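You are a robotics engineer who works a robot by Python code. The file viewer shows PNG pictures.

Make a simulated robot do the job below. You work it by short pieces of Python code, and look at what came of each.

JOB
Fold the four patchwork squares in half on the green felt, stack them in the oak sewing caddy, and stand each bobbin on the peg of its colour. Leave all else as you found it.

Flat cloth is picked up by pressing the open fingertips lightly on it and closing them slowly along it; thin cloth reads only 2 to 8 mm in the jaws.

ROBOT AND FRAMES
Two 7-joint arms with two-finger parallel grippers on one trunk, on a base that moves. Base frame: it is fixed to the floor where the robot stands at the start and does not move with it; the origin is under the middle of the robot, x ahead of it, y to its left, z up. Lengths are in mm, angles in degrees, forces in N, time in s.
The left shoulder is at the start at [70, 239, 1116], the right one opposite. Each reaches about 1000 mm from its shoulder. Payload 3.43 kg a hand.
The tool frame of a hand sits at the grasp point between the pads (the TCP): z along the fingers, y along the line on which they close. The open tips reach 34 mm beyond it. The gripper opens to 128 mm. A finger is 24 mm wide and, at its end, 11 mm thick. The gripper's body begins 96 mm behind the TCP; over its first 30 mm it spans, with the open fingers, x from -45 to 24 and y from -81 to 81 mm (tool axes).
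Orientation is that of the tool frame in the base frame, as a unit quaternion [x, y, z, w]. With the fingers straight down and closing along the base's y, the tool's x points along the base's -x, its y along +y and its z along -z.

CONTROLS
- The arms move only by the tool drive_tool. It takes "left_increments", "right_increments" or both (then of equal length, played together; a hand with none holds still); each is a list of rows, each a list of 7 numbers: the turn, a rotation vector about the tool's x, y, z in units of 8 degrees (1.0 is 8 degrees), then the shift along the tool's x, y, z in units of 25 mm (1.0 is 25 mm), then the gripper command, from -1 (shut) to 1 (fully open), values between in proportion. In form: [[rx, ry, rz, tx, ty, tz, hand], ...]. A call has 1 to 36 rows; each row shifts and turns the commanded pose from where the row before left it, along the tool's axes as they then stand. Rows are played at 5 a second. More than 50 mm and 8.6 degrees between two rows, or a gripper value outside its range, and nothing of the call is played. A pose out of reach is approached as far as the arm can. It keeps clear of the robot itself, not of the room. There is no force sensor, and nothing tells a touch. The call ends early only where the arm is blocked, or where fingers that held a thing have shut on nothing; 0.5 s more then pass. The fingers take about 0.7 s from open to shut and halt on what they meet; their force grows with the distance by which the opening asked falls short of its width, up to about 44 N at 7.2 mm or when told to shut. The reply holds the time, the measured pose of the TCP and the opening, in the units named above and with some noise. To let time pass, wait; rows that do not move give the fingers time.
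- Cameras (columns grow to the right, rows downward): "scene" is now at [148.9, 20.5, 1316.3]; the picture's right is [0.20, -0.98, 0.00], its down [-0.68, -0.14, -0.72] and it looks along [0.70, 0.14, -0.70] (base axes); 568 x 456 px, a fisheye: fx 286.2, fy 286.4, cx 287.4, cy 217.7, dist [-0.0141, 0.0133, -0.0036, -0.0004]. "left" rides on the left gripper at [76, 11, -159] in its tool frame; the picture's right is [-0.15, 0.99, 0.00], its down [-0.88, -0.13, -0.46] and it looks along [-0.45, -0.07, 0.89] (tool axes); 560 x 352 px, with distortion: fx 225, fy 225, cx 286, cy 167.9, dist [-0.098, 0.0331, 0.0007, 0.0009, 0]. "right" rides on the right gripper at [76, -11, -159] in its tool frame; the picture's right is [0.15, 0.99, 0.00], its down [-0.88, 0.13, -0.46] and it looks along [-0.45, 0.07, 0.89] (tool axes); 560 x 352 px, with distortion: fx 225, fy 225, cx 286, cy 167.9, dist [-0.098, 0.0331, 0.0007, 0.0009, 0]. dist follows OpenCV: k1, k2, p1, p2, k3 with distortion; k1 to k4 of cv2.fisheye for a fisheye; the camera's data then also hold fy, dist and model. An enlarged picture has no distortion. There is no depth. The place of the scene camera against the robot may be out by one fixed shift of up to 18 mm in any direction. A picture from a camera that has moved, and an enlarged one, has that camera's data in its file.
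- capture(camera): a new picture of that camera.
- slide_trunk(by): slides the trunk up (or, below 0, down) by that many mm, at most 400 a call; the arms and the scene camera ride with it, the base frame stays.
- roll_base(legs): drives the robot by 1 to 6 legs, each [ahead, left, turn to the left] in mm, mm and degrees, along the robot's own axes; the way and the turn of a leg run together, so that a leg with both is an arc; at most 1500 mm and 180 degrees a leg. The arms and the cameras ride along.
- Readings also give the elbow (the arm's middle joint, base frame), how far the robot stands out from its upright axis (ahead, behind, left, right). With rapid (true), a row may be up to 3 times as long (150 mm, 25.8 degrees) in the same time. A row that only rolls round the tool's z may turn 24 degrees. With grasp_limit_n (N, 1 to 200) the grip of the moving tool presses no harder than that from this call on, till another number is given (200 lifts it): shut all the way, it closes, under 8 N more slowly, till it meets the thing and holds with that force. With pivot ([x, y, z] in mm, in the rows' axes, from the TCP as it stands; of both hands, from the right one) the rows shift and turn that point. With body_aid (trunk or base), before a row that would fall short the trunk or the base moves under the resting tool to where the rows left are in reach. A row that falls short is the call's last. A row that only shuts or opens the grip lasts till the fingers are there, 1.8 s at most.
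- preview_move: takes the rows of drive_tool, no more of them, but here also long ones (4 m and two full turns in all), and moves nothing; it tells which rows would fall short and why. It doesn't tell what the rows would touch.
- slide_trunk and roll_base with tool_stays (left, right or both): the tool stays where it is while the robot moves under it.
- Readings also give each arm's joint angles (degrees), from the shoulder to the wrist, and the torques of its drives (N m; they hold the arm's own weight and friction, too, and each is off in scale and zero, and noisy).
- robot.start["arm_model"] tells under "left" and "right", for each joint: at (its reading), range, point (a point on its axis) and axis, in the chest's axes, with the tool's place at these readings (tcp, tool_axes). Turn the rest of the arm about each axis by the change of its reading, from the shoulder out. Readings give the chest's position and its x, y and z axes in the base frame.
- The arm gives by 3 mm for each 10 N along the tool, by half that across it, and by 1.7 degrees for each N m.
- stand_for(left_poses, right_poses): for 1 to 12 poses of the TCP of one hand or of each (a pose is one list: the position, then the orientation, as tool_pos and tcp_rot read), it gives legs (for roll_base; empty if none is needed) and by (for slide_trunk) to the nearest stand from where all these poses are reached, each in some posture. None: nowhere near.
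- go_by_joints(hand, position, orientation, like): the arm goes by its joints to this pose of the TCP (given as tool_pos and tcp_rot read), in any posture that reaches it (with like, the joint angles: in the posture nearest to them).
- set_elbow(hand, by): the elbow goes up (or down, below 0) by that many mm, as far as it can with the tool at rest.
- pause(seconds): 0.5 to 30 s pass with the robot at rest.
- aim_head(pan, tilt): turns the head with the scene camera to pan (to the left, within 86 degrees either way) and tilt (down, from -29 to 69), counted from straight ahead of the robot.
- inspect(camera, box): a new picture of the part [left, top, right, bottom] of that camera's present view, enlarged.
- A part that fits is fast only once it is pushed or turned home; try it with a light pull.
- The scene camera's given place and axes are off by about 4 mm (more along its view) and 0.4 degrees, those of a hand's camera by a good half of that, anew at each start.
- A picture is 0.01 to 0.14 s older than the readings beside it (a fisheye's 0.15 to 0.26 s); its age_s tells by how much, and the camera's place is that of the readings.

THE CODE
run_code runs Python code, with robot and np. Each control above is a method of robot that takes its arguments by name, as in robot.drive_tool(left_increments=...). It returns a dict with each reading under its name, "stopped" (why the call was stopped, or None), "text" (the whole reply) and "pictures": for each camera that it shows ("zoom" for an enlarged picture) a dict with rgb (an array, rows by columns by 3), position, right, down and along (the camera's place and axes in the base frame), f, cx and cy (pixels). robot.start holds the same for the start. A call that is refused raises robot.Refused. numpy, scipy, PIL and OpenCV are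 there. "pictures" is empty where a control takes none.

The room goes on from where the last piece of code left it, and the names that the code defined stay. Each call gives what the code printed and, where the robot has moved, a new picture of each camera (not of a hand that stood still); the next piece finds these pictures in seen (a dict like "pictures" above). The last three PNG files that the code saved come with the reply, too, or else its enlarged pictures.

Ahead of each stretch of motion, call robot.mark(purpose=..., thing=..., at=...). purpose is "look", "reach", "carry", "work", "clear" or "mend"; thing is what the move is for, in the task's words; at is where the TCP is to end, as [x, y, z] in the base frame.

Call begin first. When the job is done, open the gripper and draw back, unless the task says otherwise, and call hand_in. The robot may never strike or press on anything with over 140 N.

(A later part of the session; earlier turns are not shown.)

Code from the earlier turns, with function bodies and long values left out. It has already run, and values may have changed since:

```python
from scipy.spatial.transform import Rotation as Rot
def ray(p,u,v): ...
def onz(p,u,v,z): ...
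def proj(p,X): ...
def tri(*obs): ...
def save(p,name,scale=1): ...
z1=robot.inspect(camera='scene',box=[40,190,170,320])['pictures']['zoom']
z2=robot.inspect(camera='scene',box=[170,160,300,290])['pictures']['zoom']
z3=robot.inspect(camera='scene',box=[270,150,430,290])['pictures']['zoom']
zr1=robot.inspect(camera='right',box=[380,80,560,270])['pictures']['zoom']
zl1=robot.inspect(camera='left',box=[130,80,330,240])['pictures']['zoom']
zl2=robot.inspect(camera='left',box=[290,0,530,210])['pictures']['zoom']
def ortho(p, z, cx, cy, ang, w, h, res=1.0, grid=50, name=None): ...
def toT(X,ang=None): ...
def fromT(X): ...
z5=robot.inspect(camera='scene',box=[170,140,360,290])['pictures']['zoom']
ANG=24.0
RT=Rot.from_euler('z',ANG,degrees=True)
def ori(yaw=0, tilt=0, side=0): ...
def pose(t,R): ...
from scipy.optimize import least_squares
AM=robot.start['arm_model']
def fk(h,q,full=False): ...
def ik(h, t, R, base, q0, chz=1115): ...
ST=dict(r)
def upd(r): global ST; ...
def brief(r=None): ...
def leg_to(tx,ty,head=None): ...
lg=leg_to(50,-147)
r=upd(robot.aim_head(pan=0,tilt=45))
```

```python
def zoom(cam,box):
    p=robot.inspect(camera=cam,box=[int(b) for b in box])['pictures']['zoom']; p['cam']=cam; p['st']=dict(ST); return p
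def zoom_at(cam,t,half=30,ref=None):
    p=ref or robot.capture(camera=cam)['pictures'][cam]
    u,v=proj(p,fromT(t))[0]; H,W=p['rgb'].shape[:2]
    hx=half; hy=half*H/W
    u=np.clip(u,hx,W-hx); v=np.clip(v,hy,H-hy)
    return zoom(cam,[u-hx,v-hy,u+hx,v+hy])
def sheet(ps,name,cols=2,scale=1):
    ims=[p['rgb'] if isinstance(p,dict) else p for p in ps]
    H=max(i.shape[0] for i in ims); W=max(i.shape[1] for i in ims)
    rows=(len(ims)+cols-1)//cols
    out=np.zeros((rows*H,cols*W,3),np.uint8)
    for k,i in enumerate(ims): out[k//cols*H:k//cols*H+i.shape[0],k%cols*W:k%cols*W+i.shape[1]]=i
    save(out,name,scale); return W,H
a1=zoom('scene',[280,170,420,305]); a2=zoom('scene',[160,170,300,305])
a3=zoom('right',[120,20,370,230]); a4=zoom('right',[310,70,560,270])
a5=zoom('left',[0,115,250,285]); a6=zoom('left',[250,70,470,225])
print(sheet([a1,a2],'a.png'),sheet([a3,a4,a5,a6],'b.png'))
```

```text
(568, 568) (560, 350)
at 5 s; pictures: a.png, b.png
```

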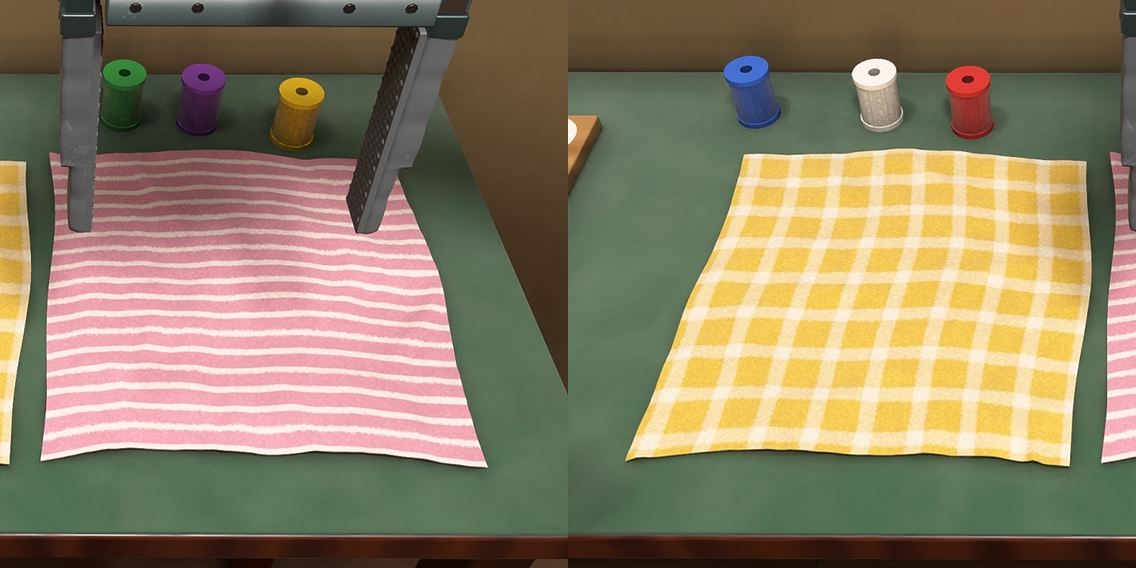

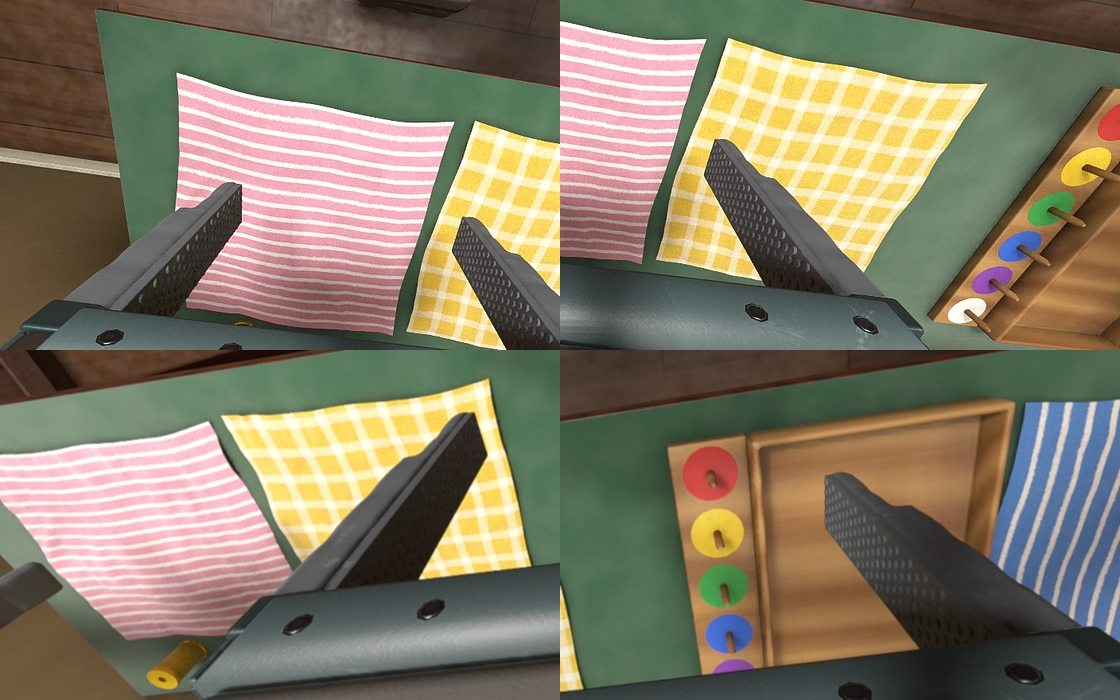

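```python
for p,c in ((z1,'scene'),(z2,'scene'),(z3,'scene'),(z5,'scene'),(zr1,'right'),(zl1,'left'),(zl2,'left')):
    p['cam']=c; p['st']=robot.start
OBS=[]
def add(name,*l):
    for p,u,v in l: OBS.append((name,p,u,v))
add('yNL',(z2,61,550),(zr1,508,31),(zl1,325,44.5),(a2,57,461),(a4,427,84),(a5,489,29))
add('yNR',(z2,535,466),(zr1,204,104),(zl1,99,198),(z3,71,446),(a2,501,466),(a1,9,464),(a3,474,121),(a4,168,38),(a5,221,66))
add('yFL',(z2,94.5,222.5),(zr1,437,260),(zl1,475,273),(a2,176,154))
add('yFR',(z2,464,177),(z3,16,217),(a2,518,162),(a1,26,162),(a3,407,332),(a4,96,260))
add('pNL',(z3,96,439),(zr1,184,112),(zl1,93,208),(a1,40,461),(a3,454,122),(a4,146,39),(a5,210,71))
add('pNR',(z3,428,381),(a1,488,467),(a3,177,72))
add('pFL',(z3,34,206),(z2,486,163),(a1,49,152),(a3,393,335),(a4,82,263))
add('pFR',(a3,186,305),(a5,127,290))
add('tNR',(z3,533,412),(a3,97,11))
add('d_red',(z1,423,342),(zl2,139,96),(z5,362,423),(a6,150,123))
add('d_yellow',(z1,436,293),(zl2,163,145),(z5,390,386),(a6,156,182),(a4,526,167))
add('d_green',(z1,448,247),(zl2,184,189),(z5,416,353),(a6,163,235),(a4,492,209))
add('d_blue',(z1,459,209),(z5,440,321),(a6,169,283),(a4,461,247))
add('d_purple',(z1,468,174),(z5,462,293),(a4,434,281))
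add('d_white',(z1,478,142),(z5,483,266),(a4,407,311))
add('b_blue',(zr1,463,318),(z2,81.5,130.5),(a2,177.5,69))
add('b_white',(zr1,371,332),(z2,224.5,115),(a2,306,72))
add('b_red',(z2,327,107),(a2,400,79))
add('b_green',(z3,82.5,133),(a1,124.5,72.5))
add('b_purple',(z3,146,128),(a1,203.5,77))
add('b_yellow',(z3,223,129),(a1,301.5,91),(a5,162,329))
CAL={'scene':np.zeros(6),'left':np.zeros(6),'right':np.zeros(6),'shift':np.zeros(3)}
def gkey(p):
    x,y,h=p['st']['robot x, y, heading']; return (round(x/15),round(y/15),round(h/2))
GRP={}
def group(p):
    x,y,h=p['st']['robot x, y, heading']
    for k,(gx,gy,gh) in GRP.items():
        if abs(gx-x)<8 and abs(gy-y)<8 and abs(gh-h)<1: return k
    GRP[len(GRP)]=(x,y,h); return len(GRP)-1
def corr(p,cal=None,g=None):
    cal=cal or CAL; e=cal[p['cam']]
    A=np.stack([p['right'],p['down'],p['along']],1)
    pos=np.array(p['position'])+A@e[:3]; A2=A@Rot.from_rotvec(np.radians(e[3:])).as_matrix()
    x,y,h=p['st']['robot x, y, heading']
    if p['cam']=='scene': pos=pos+Rot.from_euler('z',h,degrees=True).apply(cal['shift'])
    if g is not None:
        Rg=Rot.from_euler('z',g[2],degrees=True).as_matrix(); c=np.array([x,y,0])
        pos=Rg@(pos-c)+c+[g[0],g[1],0]; A2=Rg@A2
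    q=dict(p); q.update(position=pos,right=A2[:,0],down=A2[:,1],along=A2[:,2]); return q
def bundle(ref=None,gs=3.0,verbose=True):
    global CAL,PTS,GERR
    names=sorted({o[0] for o in OBS}); gi=[group(o[1]) for o in OBS]; ng=len(GRP); ref=group({'st':ST}) if ref is None else ref
    ng=len(GRP)
    X0=np.array([tri(*[(corr(p),u,v) for n,p,u,v in OBS if n==m])[0] for m in names])
    def unpack(x):
        cal={'scene':x[0:6],'left':x[6:12],'right':x[12:18],'shift':x[18:21]}
        return cal,x[21:21+3*ng].reshape(-1,3),x[21+3*ng:].reshape(-1,3)
    def f(x):
        cal,G,X=unpack(x); res=[]; cache={}
        for (n,p,u,v),g in zip(OBS,gi):
            if id(p) not in cache: cache[id(p)]=corr(p,cal,G[g])
            res+=list((proj(cache[id(p)],X[names.index(n)])[0]-[u,v])/1.2)
        res+=list(cal['scene']/[2.5,2.5,4,.3,.3,.3])+list(cal['left']/[1.5,1.5,2.2,.18,.18,.18])+list(cal['right']/[1.5,1.5,2.2,.18,.18,.18])+list(cal['shift']/9)
        for k in range(ng): res+=list(G[k]/([.01,.01,.001] if k==ref else [gs,gs,gs/10]))
        return np.array(res)
    x0=np.r_[CAL['scene'],CAL['left'],CAL['right'],CAL['shift'],np.zeros(3*ng),X0.ravel()]
    s=least_squares(f,x0,loss='soft_l1',f_scale=2)
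    cal,G,X=unpack(s.x); CAL={k:v.copy() for k,v in cal.items()}; GERR=G
    sd=np.sqrt(np.diag(np.linalg.pinv(s.jac.T@s.jac)))[21+3*ng:].reshape(-1,3)
    PTS={n:toT(x) for n,x in zip(names,X)}
    if verbose:
        for k,v in CAL.items(): print(k,v.round(2))
        print('G',G.round(2))
        for n,d in zip(names,sd): print(n,PTS[n].round(1),d.round(1))
        rr=s.fun[:2*len(OBS)].reshape(-1,2)*1.2; print('rms',rr.std().round(2))
        for o,e in zip(OBS,rr):
            if np.abs(e).max()>2.5: print('  big',o[0],o[1]['cam'],o[2:],e.round(1))
bundle()
```

```text
scene [ 2.36  1.83 -1.02  0.18 -0.21  0.14]
left [ 0.75  1.95 -0.12 -0.16  0.24  0.2 ]
right [-0.06 -1.99 -0.67  0.27  0.06 -0.28]
shift [  3.66  -3.21 -12.77]
G [[ 1.26 -0.18  0.09]
 [-0.    0.   -0.  ]]
b_blue [815.5 108.2 820. ] [3.1 3.  3.3]
b_green [ 816.6 -217.8  817.6] [9.8 3.  7.7]
b_purple [ 808.1 -275.5  820. ] [10.3  2.5  7.9]
b_red [804.9 -57.3 819.8] [7.  3.9 6.2]
b_white [809.3  12.2 822. ] [3.3 2.7 3.4]
b_yellow [ 788.8 -343.6  822. ] [4.1 2.  3.5]
d_blue [671.5 253.  790.7] [2.1 2.7 3.1]
d_green [621.2 252.6 790.8] [1.9 2.5 3. ]
d_purple [721.5 253.7 790.9] [2.3 3.2 3.3]
d_red [520.9 252.2 790.9] [1.9 2.2 3.3]
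d_white [773.1 253.6 789.8] [2.5 3.4 3.4]
d_yellow [571.2 252.6 790. ] [1.8 2.4 3. ]
pFL [ 762.1 -160.8  785.8] [3.4 2.  3.6]
pFR [ 759.7 -411.9  780.9] [4.5 2.5 4.3]
pNL [ 511.8 -153.8  778.3] [1.8 1.5 2.8]
pNR [ 506.8 -404.6  781.1] [2.5 2.3 3.6]
tNR [ 470.8 -471.6  771. ] [2.5 2.9 3.8]
yFL [765.6 107.3 780.6] [2.6 2.4 3.2]
yFR [ 759.2 -143.8  779.1] [3.3 2.  3.6]
yNL [511.  113.8 780. ] [1.7 1.7 2.8]
yNR [ 507.5 -136.2  782.1] [1.8 1.5 2.7]
rms 0.68
at 5 s; pictures: none, as the robot has not moved
```

```python
b1=zoom('right',[170,50,270,112]); b2=zoom('right',[270,70,370,132]); b3=zoom('scene',[285,255,345,300]); b4=zoom('scene',[345,175,405,235])
sheet([b1,b2,b3,b4],'a.png',scale=1.4)
ortho(corr(a1),780,640,-280,ANG,400,420,0.4,grid=20,name='b.png');
```

```text
at 5 s; pictures: a.png, b.png
```

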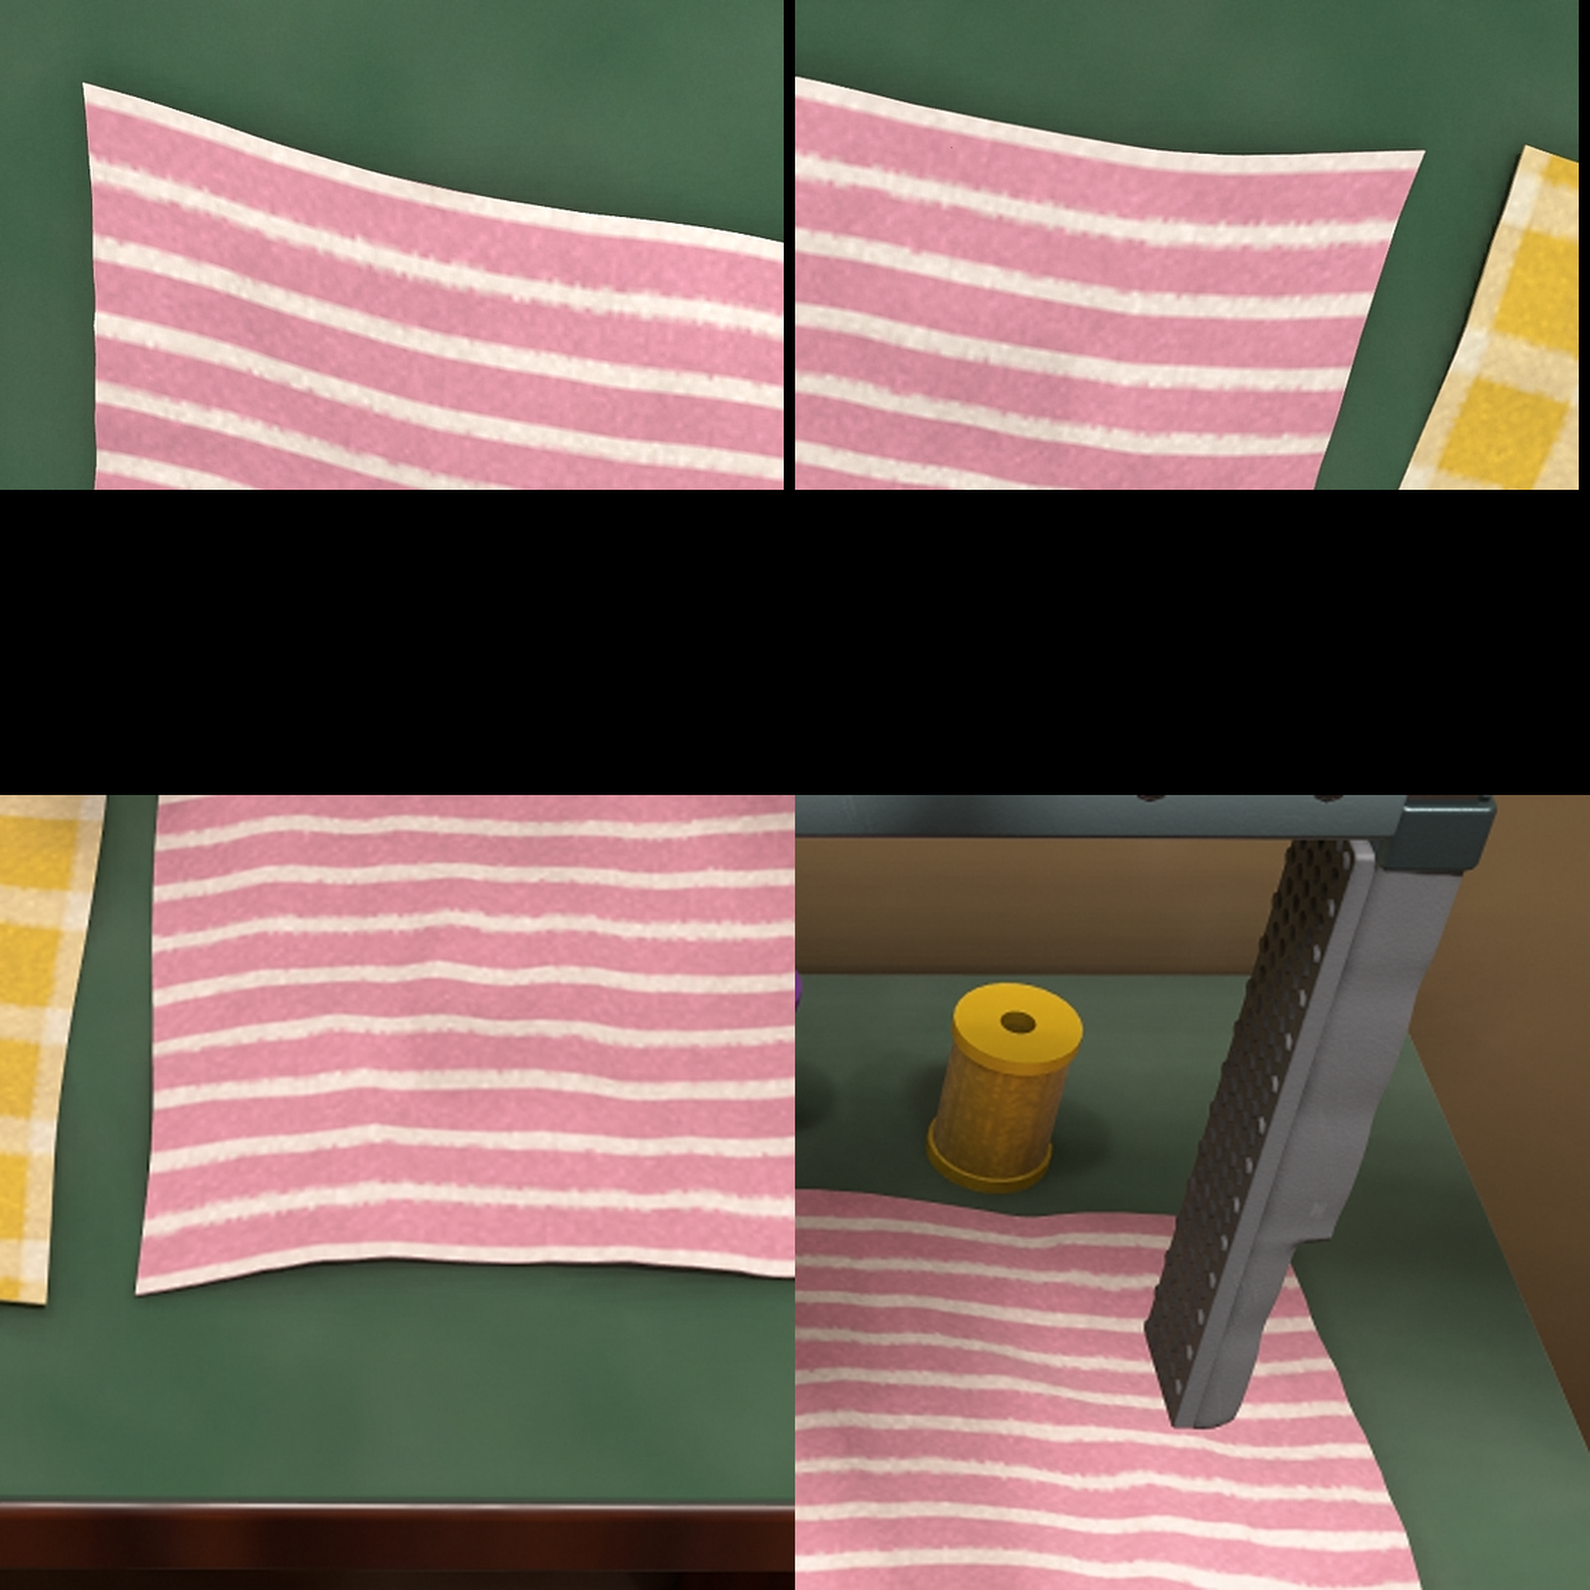

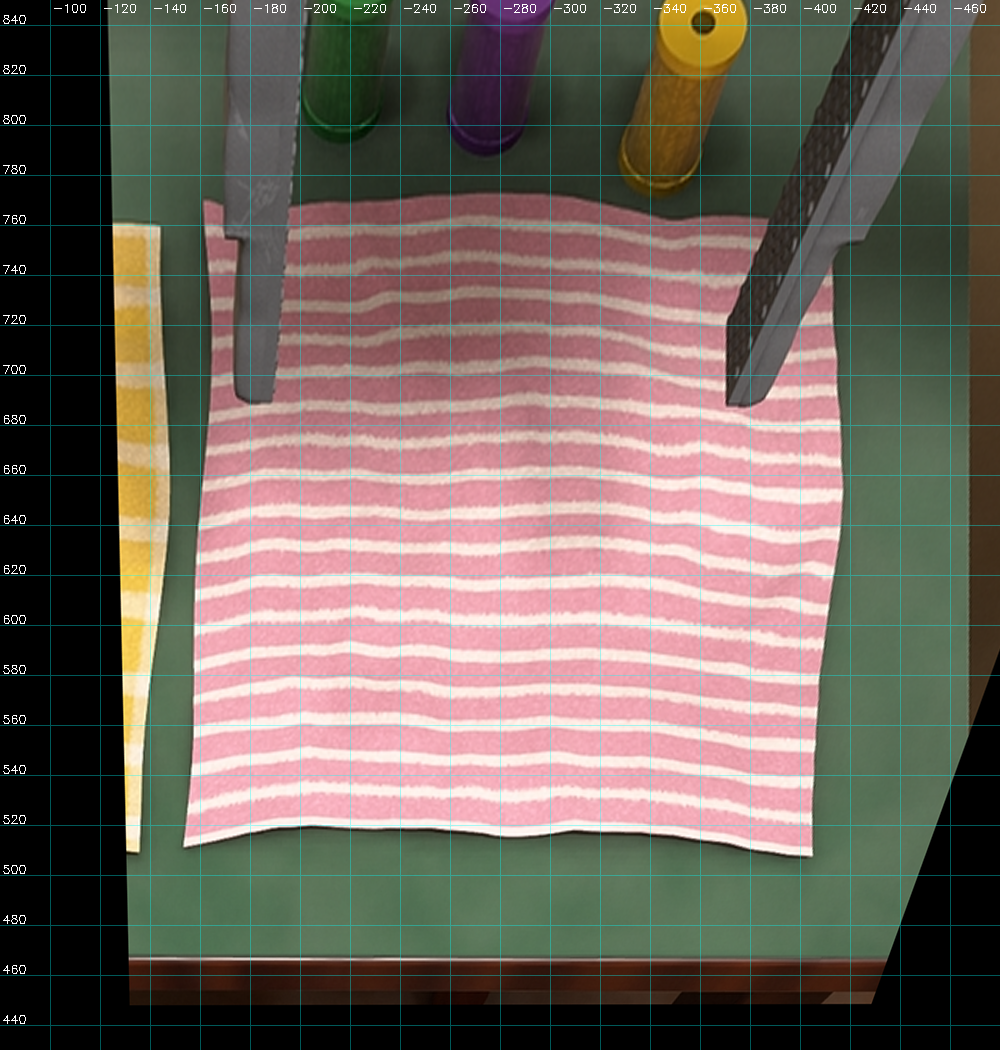

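```python
from scipy.interpolate import PchipInterpolator
from scipy.spatial.transform import Slerp
CMD={}
def sync(h=None,gap=None):
    for k in ([h] if h else ['left','right']):
        g=CMD[k][2] if k in CMD else ST[k+'_finger_gap']
        CMD[k]=(toT(ST[k+'_tool_pos']),Rot.from_quat(ST[k+'_tcp_rot']),g)
sync()
def path(start,wps,n,ease=True):
    # start/wps: (t,R,gap); R or gap None = keep. returns n poses, flowing through the waypoints
    P=[np.array(start[0],float)];Q=[start[1]];G=[start[2]]
    for w in wps:
        P.append(np.array(w[0],float)); Q.append(w[1] if len(w)>1 and w[1] is not None else Q[-1]); G.append(w[2] if len(w)>2 and w[2] is not None else G[-1])
    d=[max(np.linalg.norm(P[i+1]-P[i]),np.degrees((Q[i].inv()*Q[i+1]).magnitude())*5,1.0) for i in range(len(P)-1)]
    s=np.r_[0,np.cumsum(d)]; u=np.arange(1,n+1)/n
    if ease: u=0.45*u+0.55*(u*u*(3-2*u))
    u=np.clip(u*s[-1],0,s[-1])
    pp=PchipInterpolator(s,np.array(P))(u); qq=Slerp(s,Rot.concatenate(Q))(u); gg=np.interp(u,s,G)
    return [(pp[i],qq[i],float(gg[i])) for i in range(n)]
def rows_of(start,ps):
    out=[]; p,R,_=start
    for t,Q,g in ps:
        dv=R.inv().apply(fromT(t)-fromT(p)); rv=np.degrees((R.inv()*Q).as_rotvec())
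        assert np.linalg.norm(dv)<=49.9 and (np.linalg.norm(rv)<=8.55),(dv,rv)
        out.append([float(x) for x in (*(rv/8),*(dv/25),np.clip(g/64-1,-1,1))]); p,R=t,Q
    return out
def play(L=None,R=None,preview=False,quiet=False,**kw):
    n=max(len(L or []),len(R or [])); a={}; seqs={}
    for h,ps in (('left',L),('right',R)):
        if ps:
            ps=list(ps)+[ps[-1]]*(n-len(ps)); seqs[h]=ps; a[h+'_increments']=rows_of(CMD[h],ps)
    if preview:
        r=robot.preview_move(**a); print(r['text']); return r
    r=upd(robot.drive_tool(**a,**kw))
    for h,ps in seqs.items(): CMD[h]=ps[-1]
    if not quiet or r['stopped']:
        brief()
        for h in seqs: print('  err',h,(toT(ST[h+'_tool_pos'])-CMD[h][0]).round(1),round(np.degrees((CMD[h][1].inv()*Rot.from_quat(ST[h+'_tcp_rot'])).magnitude()),2))
    return r
def mark(purpose,thing,t): robot.mark(purpose=purpose,thing=thing,at=[round(float(x),1) for x in fromT(t)])
Ro=ori(-1.5)
L=path(CMD['left'],[([520,-100,950],Ro,80),([526,-279.7,850],Ro,64)],18)
R=path(CMD['right'],[([730,-283,905],Ro,70),([744,-285.8,850],Ro,64)],12)
play(L,R,preview=True);
```

```text
every row is in reach
at 5 s; pictures: scene
```

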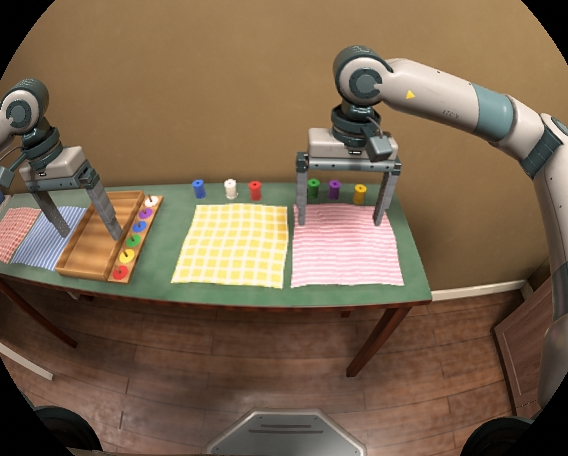

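```python
mark('reach','pink patchwork square',[526,-279.7,850])
r=play(L,R)
```

```text
t 10.1 stopped None base [  47.9 -144.5] 24.0 chest z 1115.4
  left [ 525.6 -280.7  851.2] z [ 0.002  0.002 -1.   ] y [0.022 1.    0.002] gap 64.0 q [96.1, -1.6, -100.7, 99.3, 94.1, -78.4, 98.6] tq [28.03, 2.84, 11.14, -2.0, 0.1, 0.01, 0.15]
  right [ 742.8 -287.4  851.4] z [-0.002  0.    -1.   ] y [0.028 1.    0.   ] gap 65.0 q [85.9, 26.0, -86.8, 80.9, -94.1, 90.8, -123.6] tq [42.39, 0.98, 6.98, 1.23, -0.09, -0.19, 0.02]
  err left [-0.4 -1.   1.2] 0.28
  err right [-1.2 -1.6  1.4] 0.17
at 10 s; pictures: scene, right, left
```

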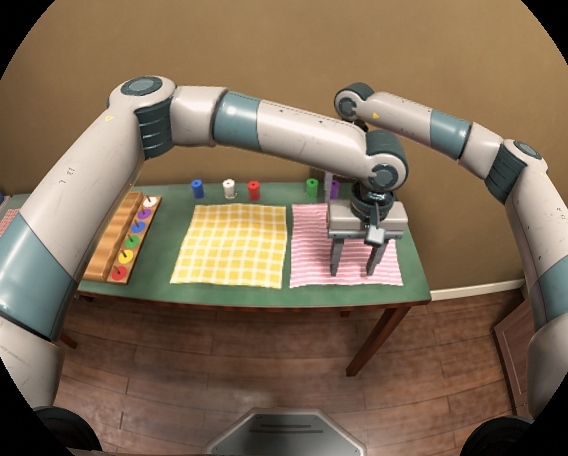

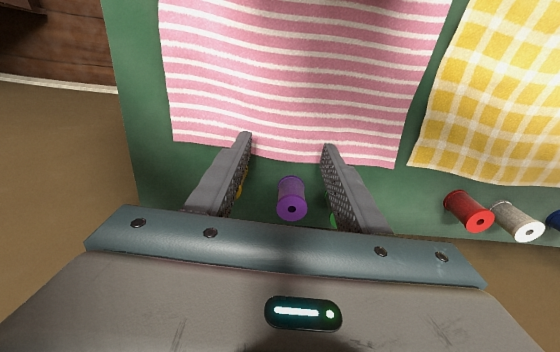

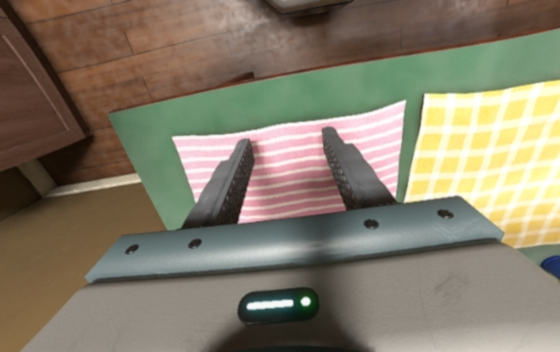

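```python
c1=zoom('right',[150,100,340,230]); c2=zoom('right',[370,130,560,260]); c3=zoom('left',[90,80,270,190]); c4=zoom('left',[300,60,480,170])
sheet([c1,c2,c3,c4],'a.png',scale=1.5)
for c in (c1,c2,c3,c4):
    print([(n,proj(corr(c),fromT(X))[0].round(1)) for n,X in PTS.items() if (0<proj(corr(c),fromT(X))[0]).all() and (proj(corr(c),fromT(X))[0]<[560,350]).all()])
```

```text
[('b_green', array([536., 318.])), ('b_purple', array([403.2, 291.8])), ('b_yellow', array([233.6, 236.7])), ('pFR', array([ 92.9, 108.2]))]
[('b_red', array([311.2, 252.8])), ('b_white', array([458.5, 278.8])), ('pFL', array([ 81.1, 104.5])), ('yFR', array([112.9,  96.3]))]
[('pNR', array([263.7, 183.9])), ('tNR', array([ 63.3, 112.3]))]
[('pNL', array([306.5, 138.1])), ('yNR', array([365.7, 118.1]))]
at 10 s; pictures: a.png
```

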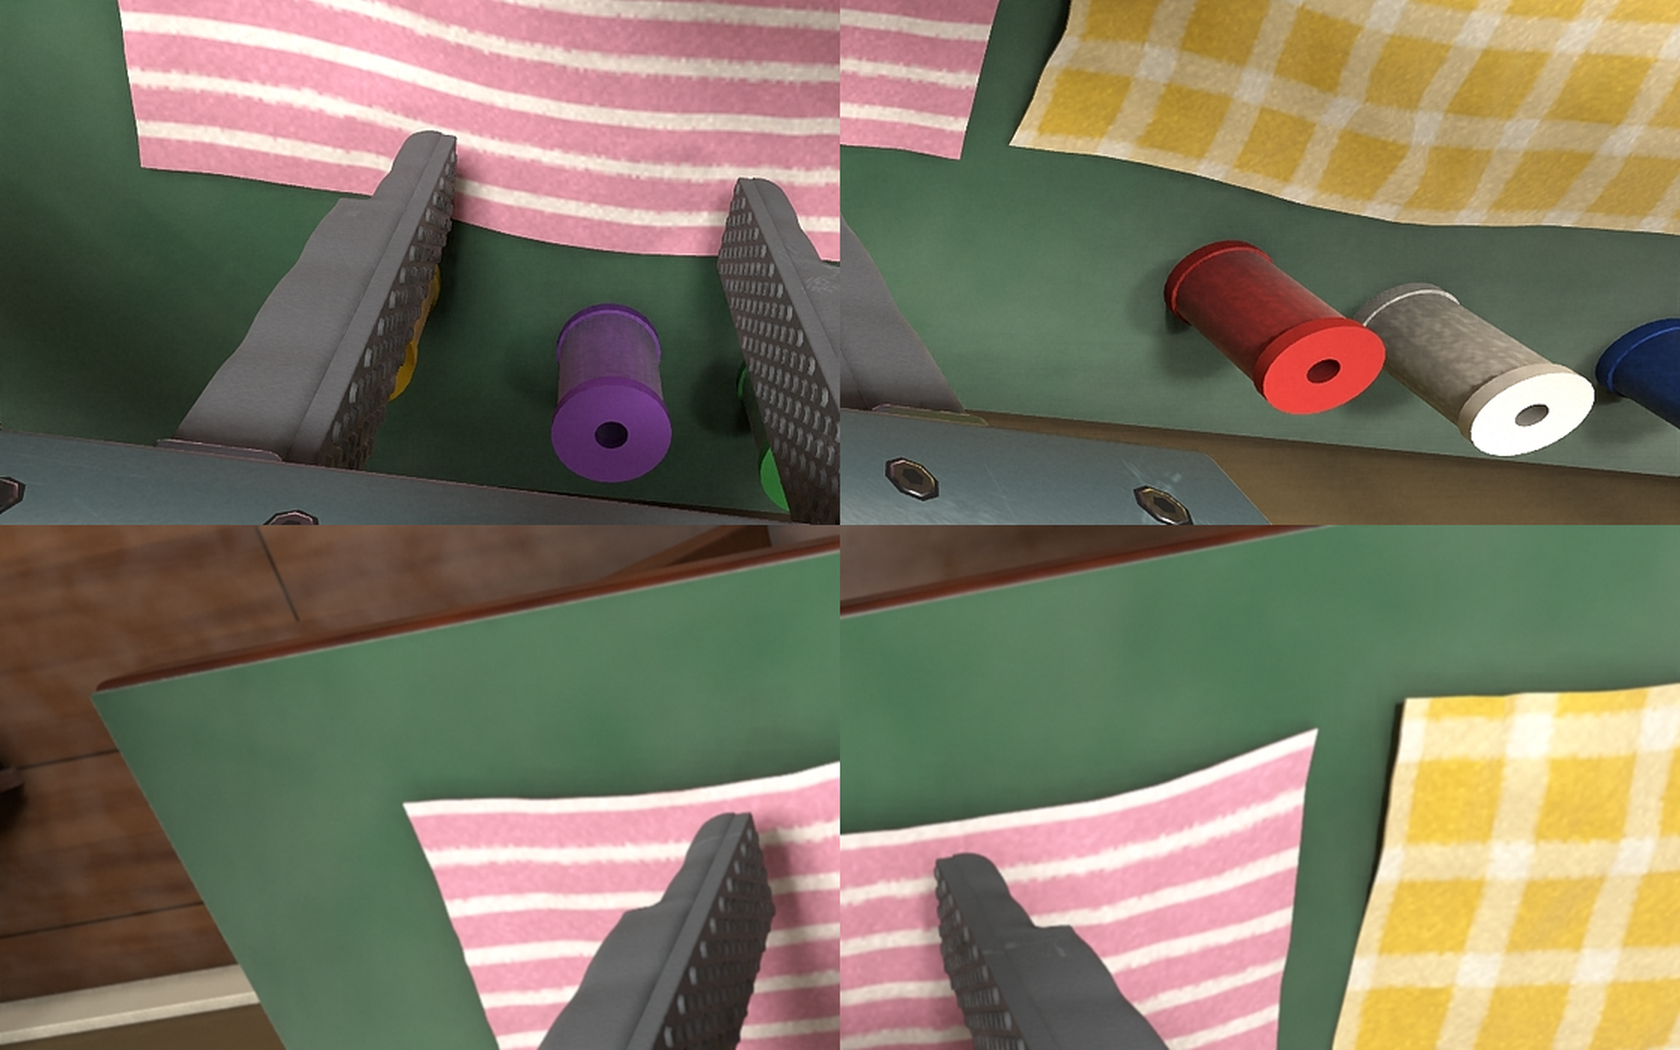

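```python
def sh(u,v,k,scale=1.5,W=560,H=350,cols=2): return ((u+.5)/scale-.5-(k%cols)*W,(v+.5)/scale-.5-(k//cols)*H)
add('pFR',(c1,*sh(141,167,0))); add('b_purple',(c1,*sh(611,434,0)))
add('pFL',(c2,*sh(962,159,1))); add('yFR',(c2,*sh(1009,146,1))); add('b_red',(c2,*sh(1323,370,1))); add('b_white',(c2,*sh(1532,413,1)))
add('pNR',(c3,*sh(403,802,2))); add('tNR',(c3,*sh(91,694,2)))
add('pNL',(c4,*sh(1318,728,3))); add('yNR',(c4,*sh(1405,699,3)))
bundle()
```

```text
scene [ 1.93  1.88 -1.08  0.1  -0.15  0.1 ]
left [-0.1   1.93  1.05 -0.2   0.18  0.2 ]
right [ 0.77 -1.59 -1.62  0.3   0.06 -0.29]
shift [  5.56  -2.04 -12.7 ]
G [[ 1.28 -0.21  0.11]
 [-0.    0.   -0.  ]]
b_blue [812.8 107.5 822.1] [2.5 2.3 2.6]
b_green [ 814.9 -216.6  819.2] [9.4 2.8 7.5]
b_purple [ 804.9 -273.6  822.9] [2.  1.5 2.6]
b_red [799.  -57.2 823.8] [1.5 1.6 1.9]
b_white [806.7  12.1 823.6] [1.6 1.6 1.8]
b_yellow [ 787.1 -341.7  823.8] [2.8 1.5 2.5]
d_blue [669.9 251.5 793. ] [1.9 1.8 2.2]
d_green [620.  250.9 793.2] [1.8 1.6 2.1]
d_purple [719.8 252.3 793.1] [2.  2.3 2.4]
d_red [520.4 250.7 793.1] [1.8 1.6 2.7]
d_white [771.2 252.2 792. ] [2.2 2.5 2.6]
d_yellow [570.2 251.  792.5] [1.7 1.6 2.1]
pFL [ 762.2 -159.9  786.6] [1.5 1.4 2. ]
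pFR [ 760.2 -410.6  782.5] [2.2 1.4 3.1]
pNL [ 511.3 -152.7  780.5] [1.5 1.4 1.8]
pNR [ 507.  -402.9  782.7] [1.8 1.5 2.8]
tNR [ 470.5 -469.4  775. ] [1.8 2.  3. ]
yFL [763.2 106.6 783. ] [2.  1.7 2.3]
yFR [ 759.2 -143.   779.7] [1.5 1.4 1.9]
yNL [510.6 113.3 782.3] [1.6 1.5 1.8]
yNR [ 507.3 -135.5  783.8] [1.5 1.4 1.8]
rms 0.73
at 10 s; pictures: none, as the robot has not moved
```

```python
def Jz(h):
    q=np.array(ST[h+'_joint angles']); p0=fk(h,q)[0]; J=np.zeros(7)
    for i in range(7):
        dq=q.copy(); dq[i]+=0.1; J[i]=(fk(h,dq)[0][2]-p0[2])/np.radians(0.1)/1000
    return J
def fz(h,tq0):
    J=Jz(h); d=np.array(ST[h+'_joint torques'])-tq0
    return float(-(J@d)/(J@J))
def tq(h): return np.array(ST[h+'_joint torques'])
pl=np.array([526.4,-277.5,0]); pr=np.array([745,-283.4,0])
def at(p,z): return np.array([p[0],p[1],z],float)
r=play(path(CMD['left'],[(at(pl,818),)],5),path(CMD['right'],[(at(pr,818),)],5))
T0={h:tq(h) for h in CMD}
Z={'left':818,'right':818}; done={'left':False,'right':False}
for i in range(6):
    a={}
    for h,p in (('left',pl),('right',pr)):
        if not done[h]: Z[h]-=2; a[h]=[(at(p,Z[h]),Ro,64)]
    play(a.get('left'),a.get('right'),quiet=True)
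    for h in CMD:
        f=fz(h,T0[h]); print(h,Z[h],toT(ST[h+'_tool_pos']).round(1),round(f,1),tq(h))
        if f>4: done[h]=True
    if all(done.values()): break
```

```text
t 11.6 stopped None base [  47.9 -144.5] 24.0 chest z 1115.4
  left [ 526.1 -278.9  819.3] z [ 0.     0.002 -1.   ] y [0.022 1.    0.002] gap 64.0 q [93.4, -1.7, -102.7, 98.9, 91.1, -76.9, 98.8] tq [27.57, 1.82, 10.56, -1.71, -0.04, 0.12, 0.18]
  right [ 744.3 -284.8  819.3] z [-0.004 -0.001 -1.   ] y [ 0.028  1.    -0.001] gap 65.0 q [83.5, 25.4, -87.7, 79.8, -95.9, 88.5, -123.9] tq [42.27, 2.07, 7.06, 2.2, -0.08, -0.22, 0.09]
  err left [-0.3 -1.4  1.3] 0.26
  err right [-0.7 -1.4  1.3] 0.29
left 816 [ 526.7 -278.6  816.8] 0.2 [26.98  2.18 11.09 -1.29 -0.07  0.15  0.19]
right 816 [ 744.4 -284.5  817.1] -0.0 [42.39  1.11  6.89  1.8  -0.12 -0.21  0.05]
left 814 [ 526.2 -278.4  815.1] 1.7 [ 2.70e+01  1.92e+00  9.78e+00 -2.01e+00  1.00e-01 -1.00e-02  1.60e-01]
right 814 [ 744.4 -284.9  815.4] 0.7 [41.77  2.57  6.93  2.12 -0.08 -0.1   0.09]
left 812 [ 526.2 -278.4  815. ] 4.9 [25.39  1.75  9.03 -2.    0.17 -0.03  0.09]
right 812 [ 744.  -284.7  815.2] 5.2 [ 3.86e+01  1.81e+00  5.98e+00  1.10e+00  5.00e-02 -9.00e-02  3.00e-02]
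at 14 s; pictures: scene, right, left
```

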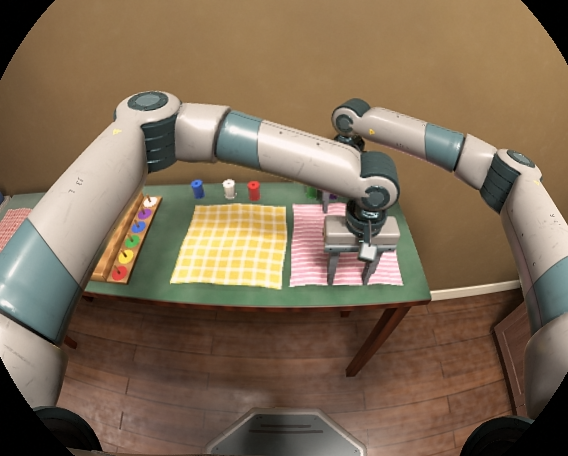

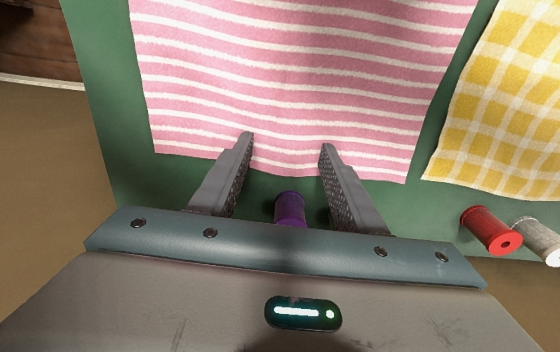

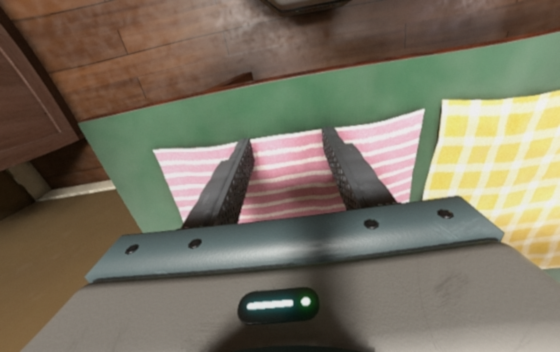

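```python
CMD['left']=(CMD['left'][0]+[-0.2,-1.1,1.1],CMD['left'][1],64); CMD['right']=(CMD['right'][0]+[-0.7,-1.3,1.2],CMD['right'][1],64)
def closing(h,g0,step=6.5,hold=2,dz=0):
    t,R,_=CMD[h]; gs=list(np.arange(g0-step,11.9,-step))+[6,0]+[0]*hold
    return [(t+[0,0,dz],R,float(g)) for g in gs]
mark('work','pink patchwork square',CMD['left'][0])
r=play(closing('left',64),closing('right',64))
print([round(fz(h,T0[h]),1) for h in CMD])
d1=zoom('right',[190,80,390,205]); d2=zoom('left',[190,90,390,215]); d3=zoom('scene',[280,190,420,300])
sheet([d1,d2,d3],'a.png',scale=1.4)
```

```text
t 21.8 stopped None base [  47.9 -144.5] 24.0 chest z 1115.4
  left [ 525.9 -278.6  815. ] z [ 0.004 -0.001 -1.   ] y [ 0.02   1.    -0.001] gap 2.2 q [93.0, -1.6, -103.0, 98.9, 90.5, -76.6, 98.9] tq [25.7, 2.05, 8.87, -1.79, 0.18, -0.17, 0.18]
  right [ 744.3 -284.9  815.4] z [ 0.003  0.003 -1.   ] y [0.03  1.    0.004] gap 5.4 q [83.1, 25.5, -87.7, 79.9, -96.2, 87.8, -123.9] tq [38.33, 1.33, 5.83, 2.06, 0.05, -0.24, 0.06]
  err left [-0.3 -0.   1.9] 0.41
  err right [-0.  -0.2  2.2] 0.35
[4.6, 5.6]
at 22 s; pictures: scene, right, left, a.png
```

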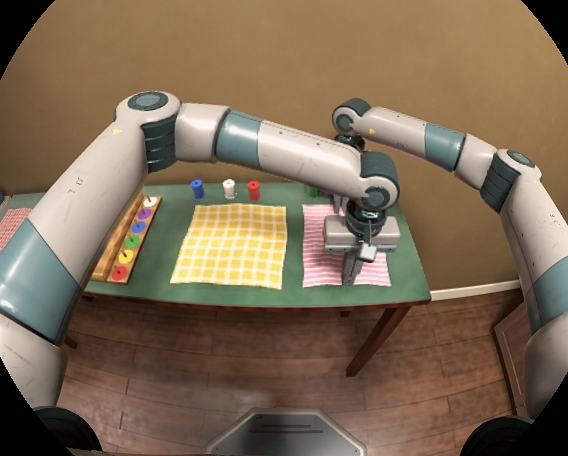

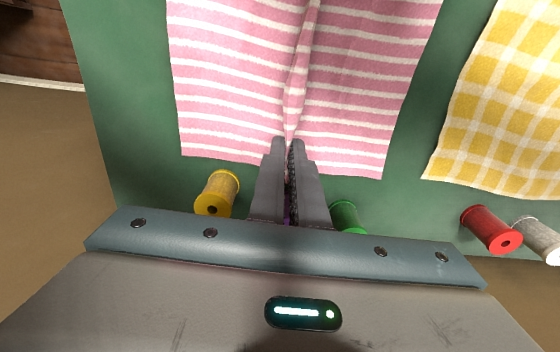

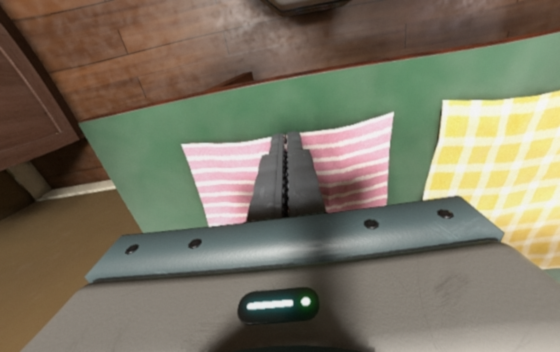

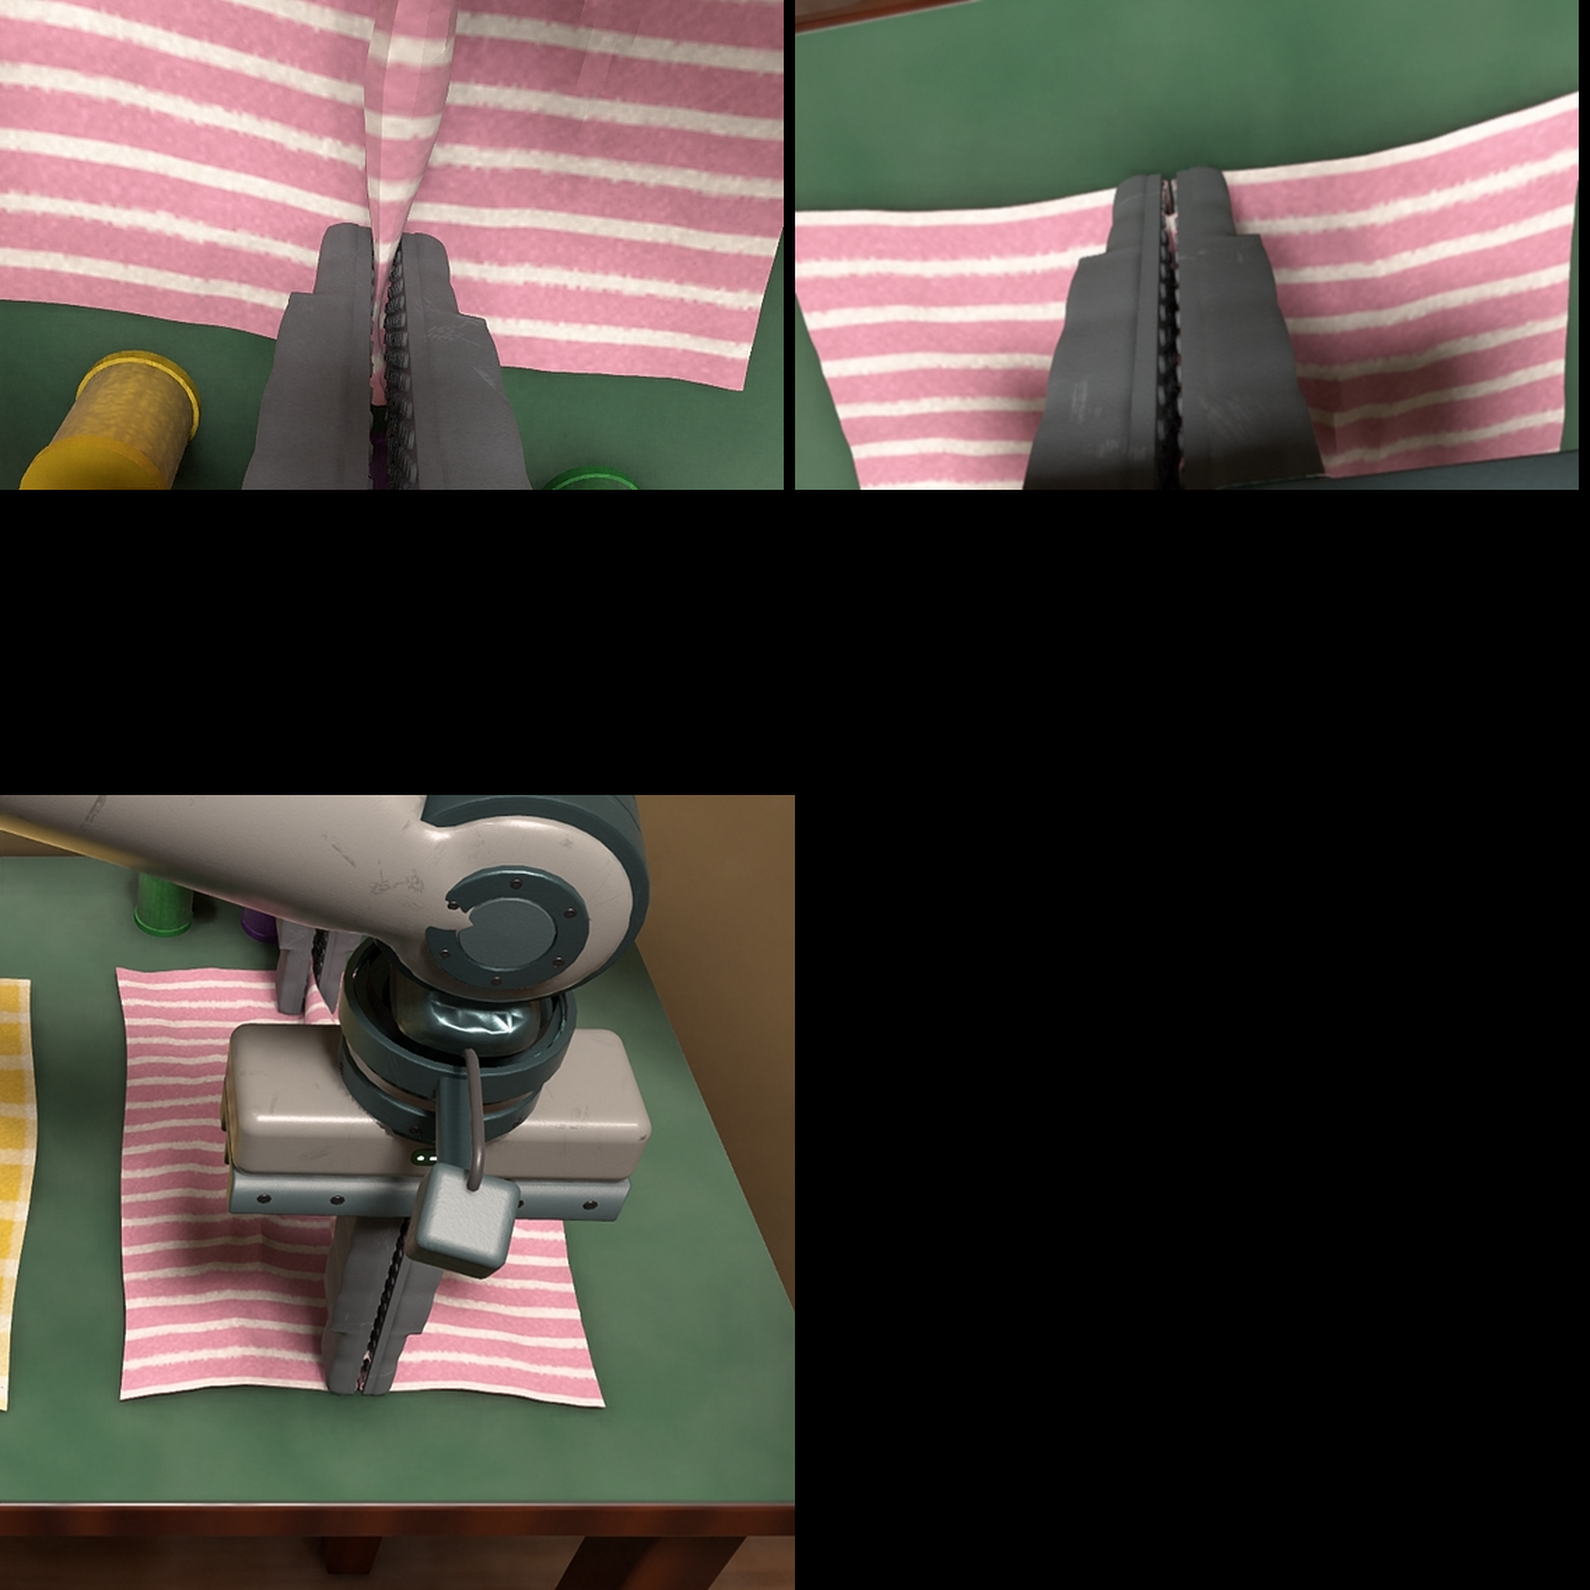

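```python
def both(wps,n,ease=True,gap=None,side=None):
    # same displacement for both hands; wps = list of (dx,dy,z[,side[,gap]]) with z absolute
    out=[]
    for h in('left','right'):
        t,R,g=CMD[h]; w=[]
        for p in wps:
            Q=R if len(p)<4 or p[3] is None else ori(YAW,0,p[3])
            w.append(([t[0]+p[0],t[1]+p[1],p[2]],Q,p[4] if len(p)>4 else None))
        out.append(path(CMD[h],w,n,ease))
    return out
YAW=-1.5
L,R=both([(0,-3,840),(0,-30,922)],10)
mark('work','pink patchwork square',L[-1][0])
r=play(L,R)
d1=zoom('right',[140,20,440,207]); d2=zoom('left',[140,40,440,227]); d3=zoom('scene',[290,180,430,300])
sheet([d1,d2,d3],'a.png',scale=1.4)
```

```text
t 24.4 stopped None base [  47.9 -144.5] 24.0 chest z 1117.1
  left [ 525.8 -308.4  922.1] z [ 0.002  0.002 -1.   ] y [0.022 1.    0.002] gap 2.2 q [101.2, -4.6, -95.5, 94.9, 100.3, -82.9, 97.0] tq [26.74, 3.14, 10.27, -3.55, 0.02, 0.17, 0.16]
  right [ 743.9 -315.5  922.1] z [ 0.001  0.006 -1.   ] y [0.03  1.    0.006] gap 1.9 q [91.1, 28.8, -84.8, 81.6, -90.0, 95.5, -125.5] tq [43.15, 1.67, 7.14, 1.08, 0.02, -0.13, 0.01]
  err left [-0.4  0.2  0.1] 0.28
  err right [-0.4 -0.8  0.1] 0.42
at 25 s; pictures: scene, right, left, a.png
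```

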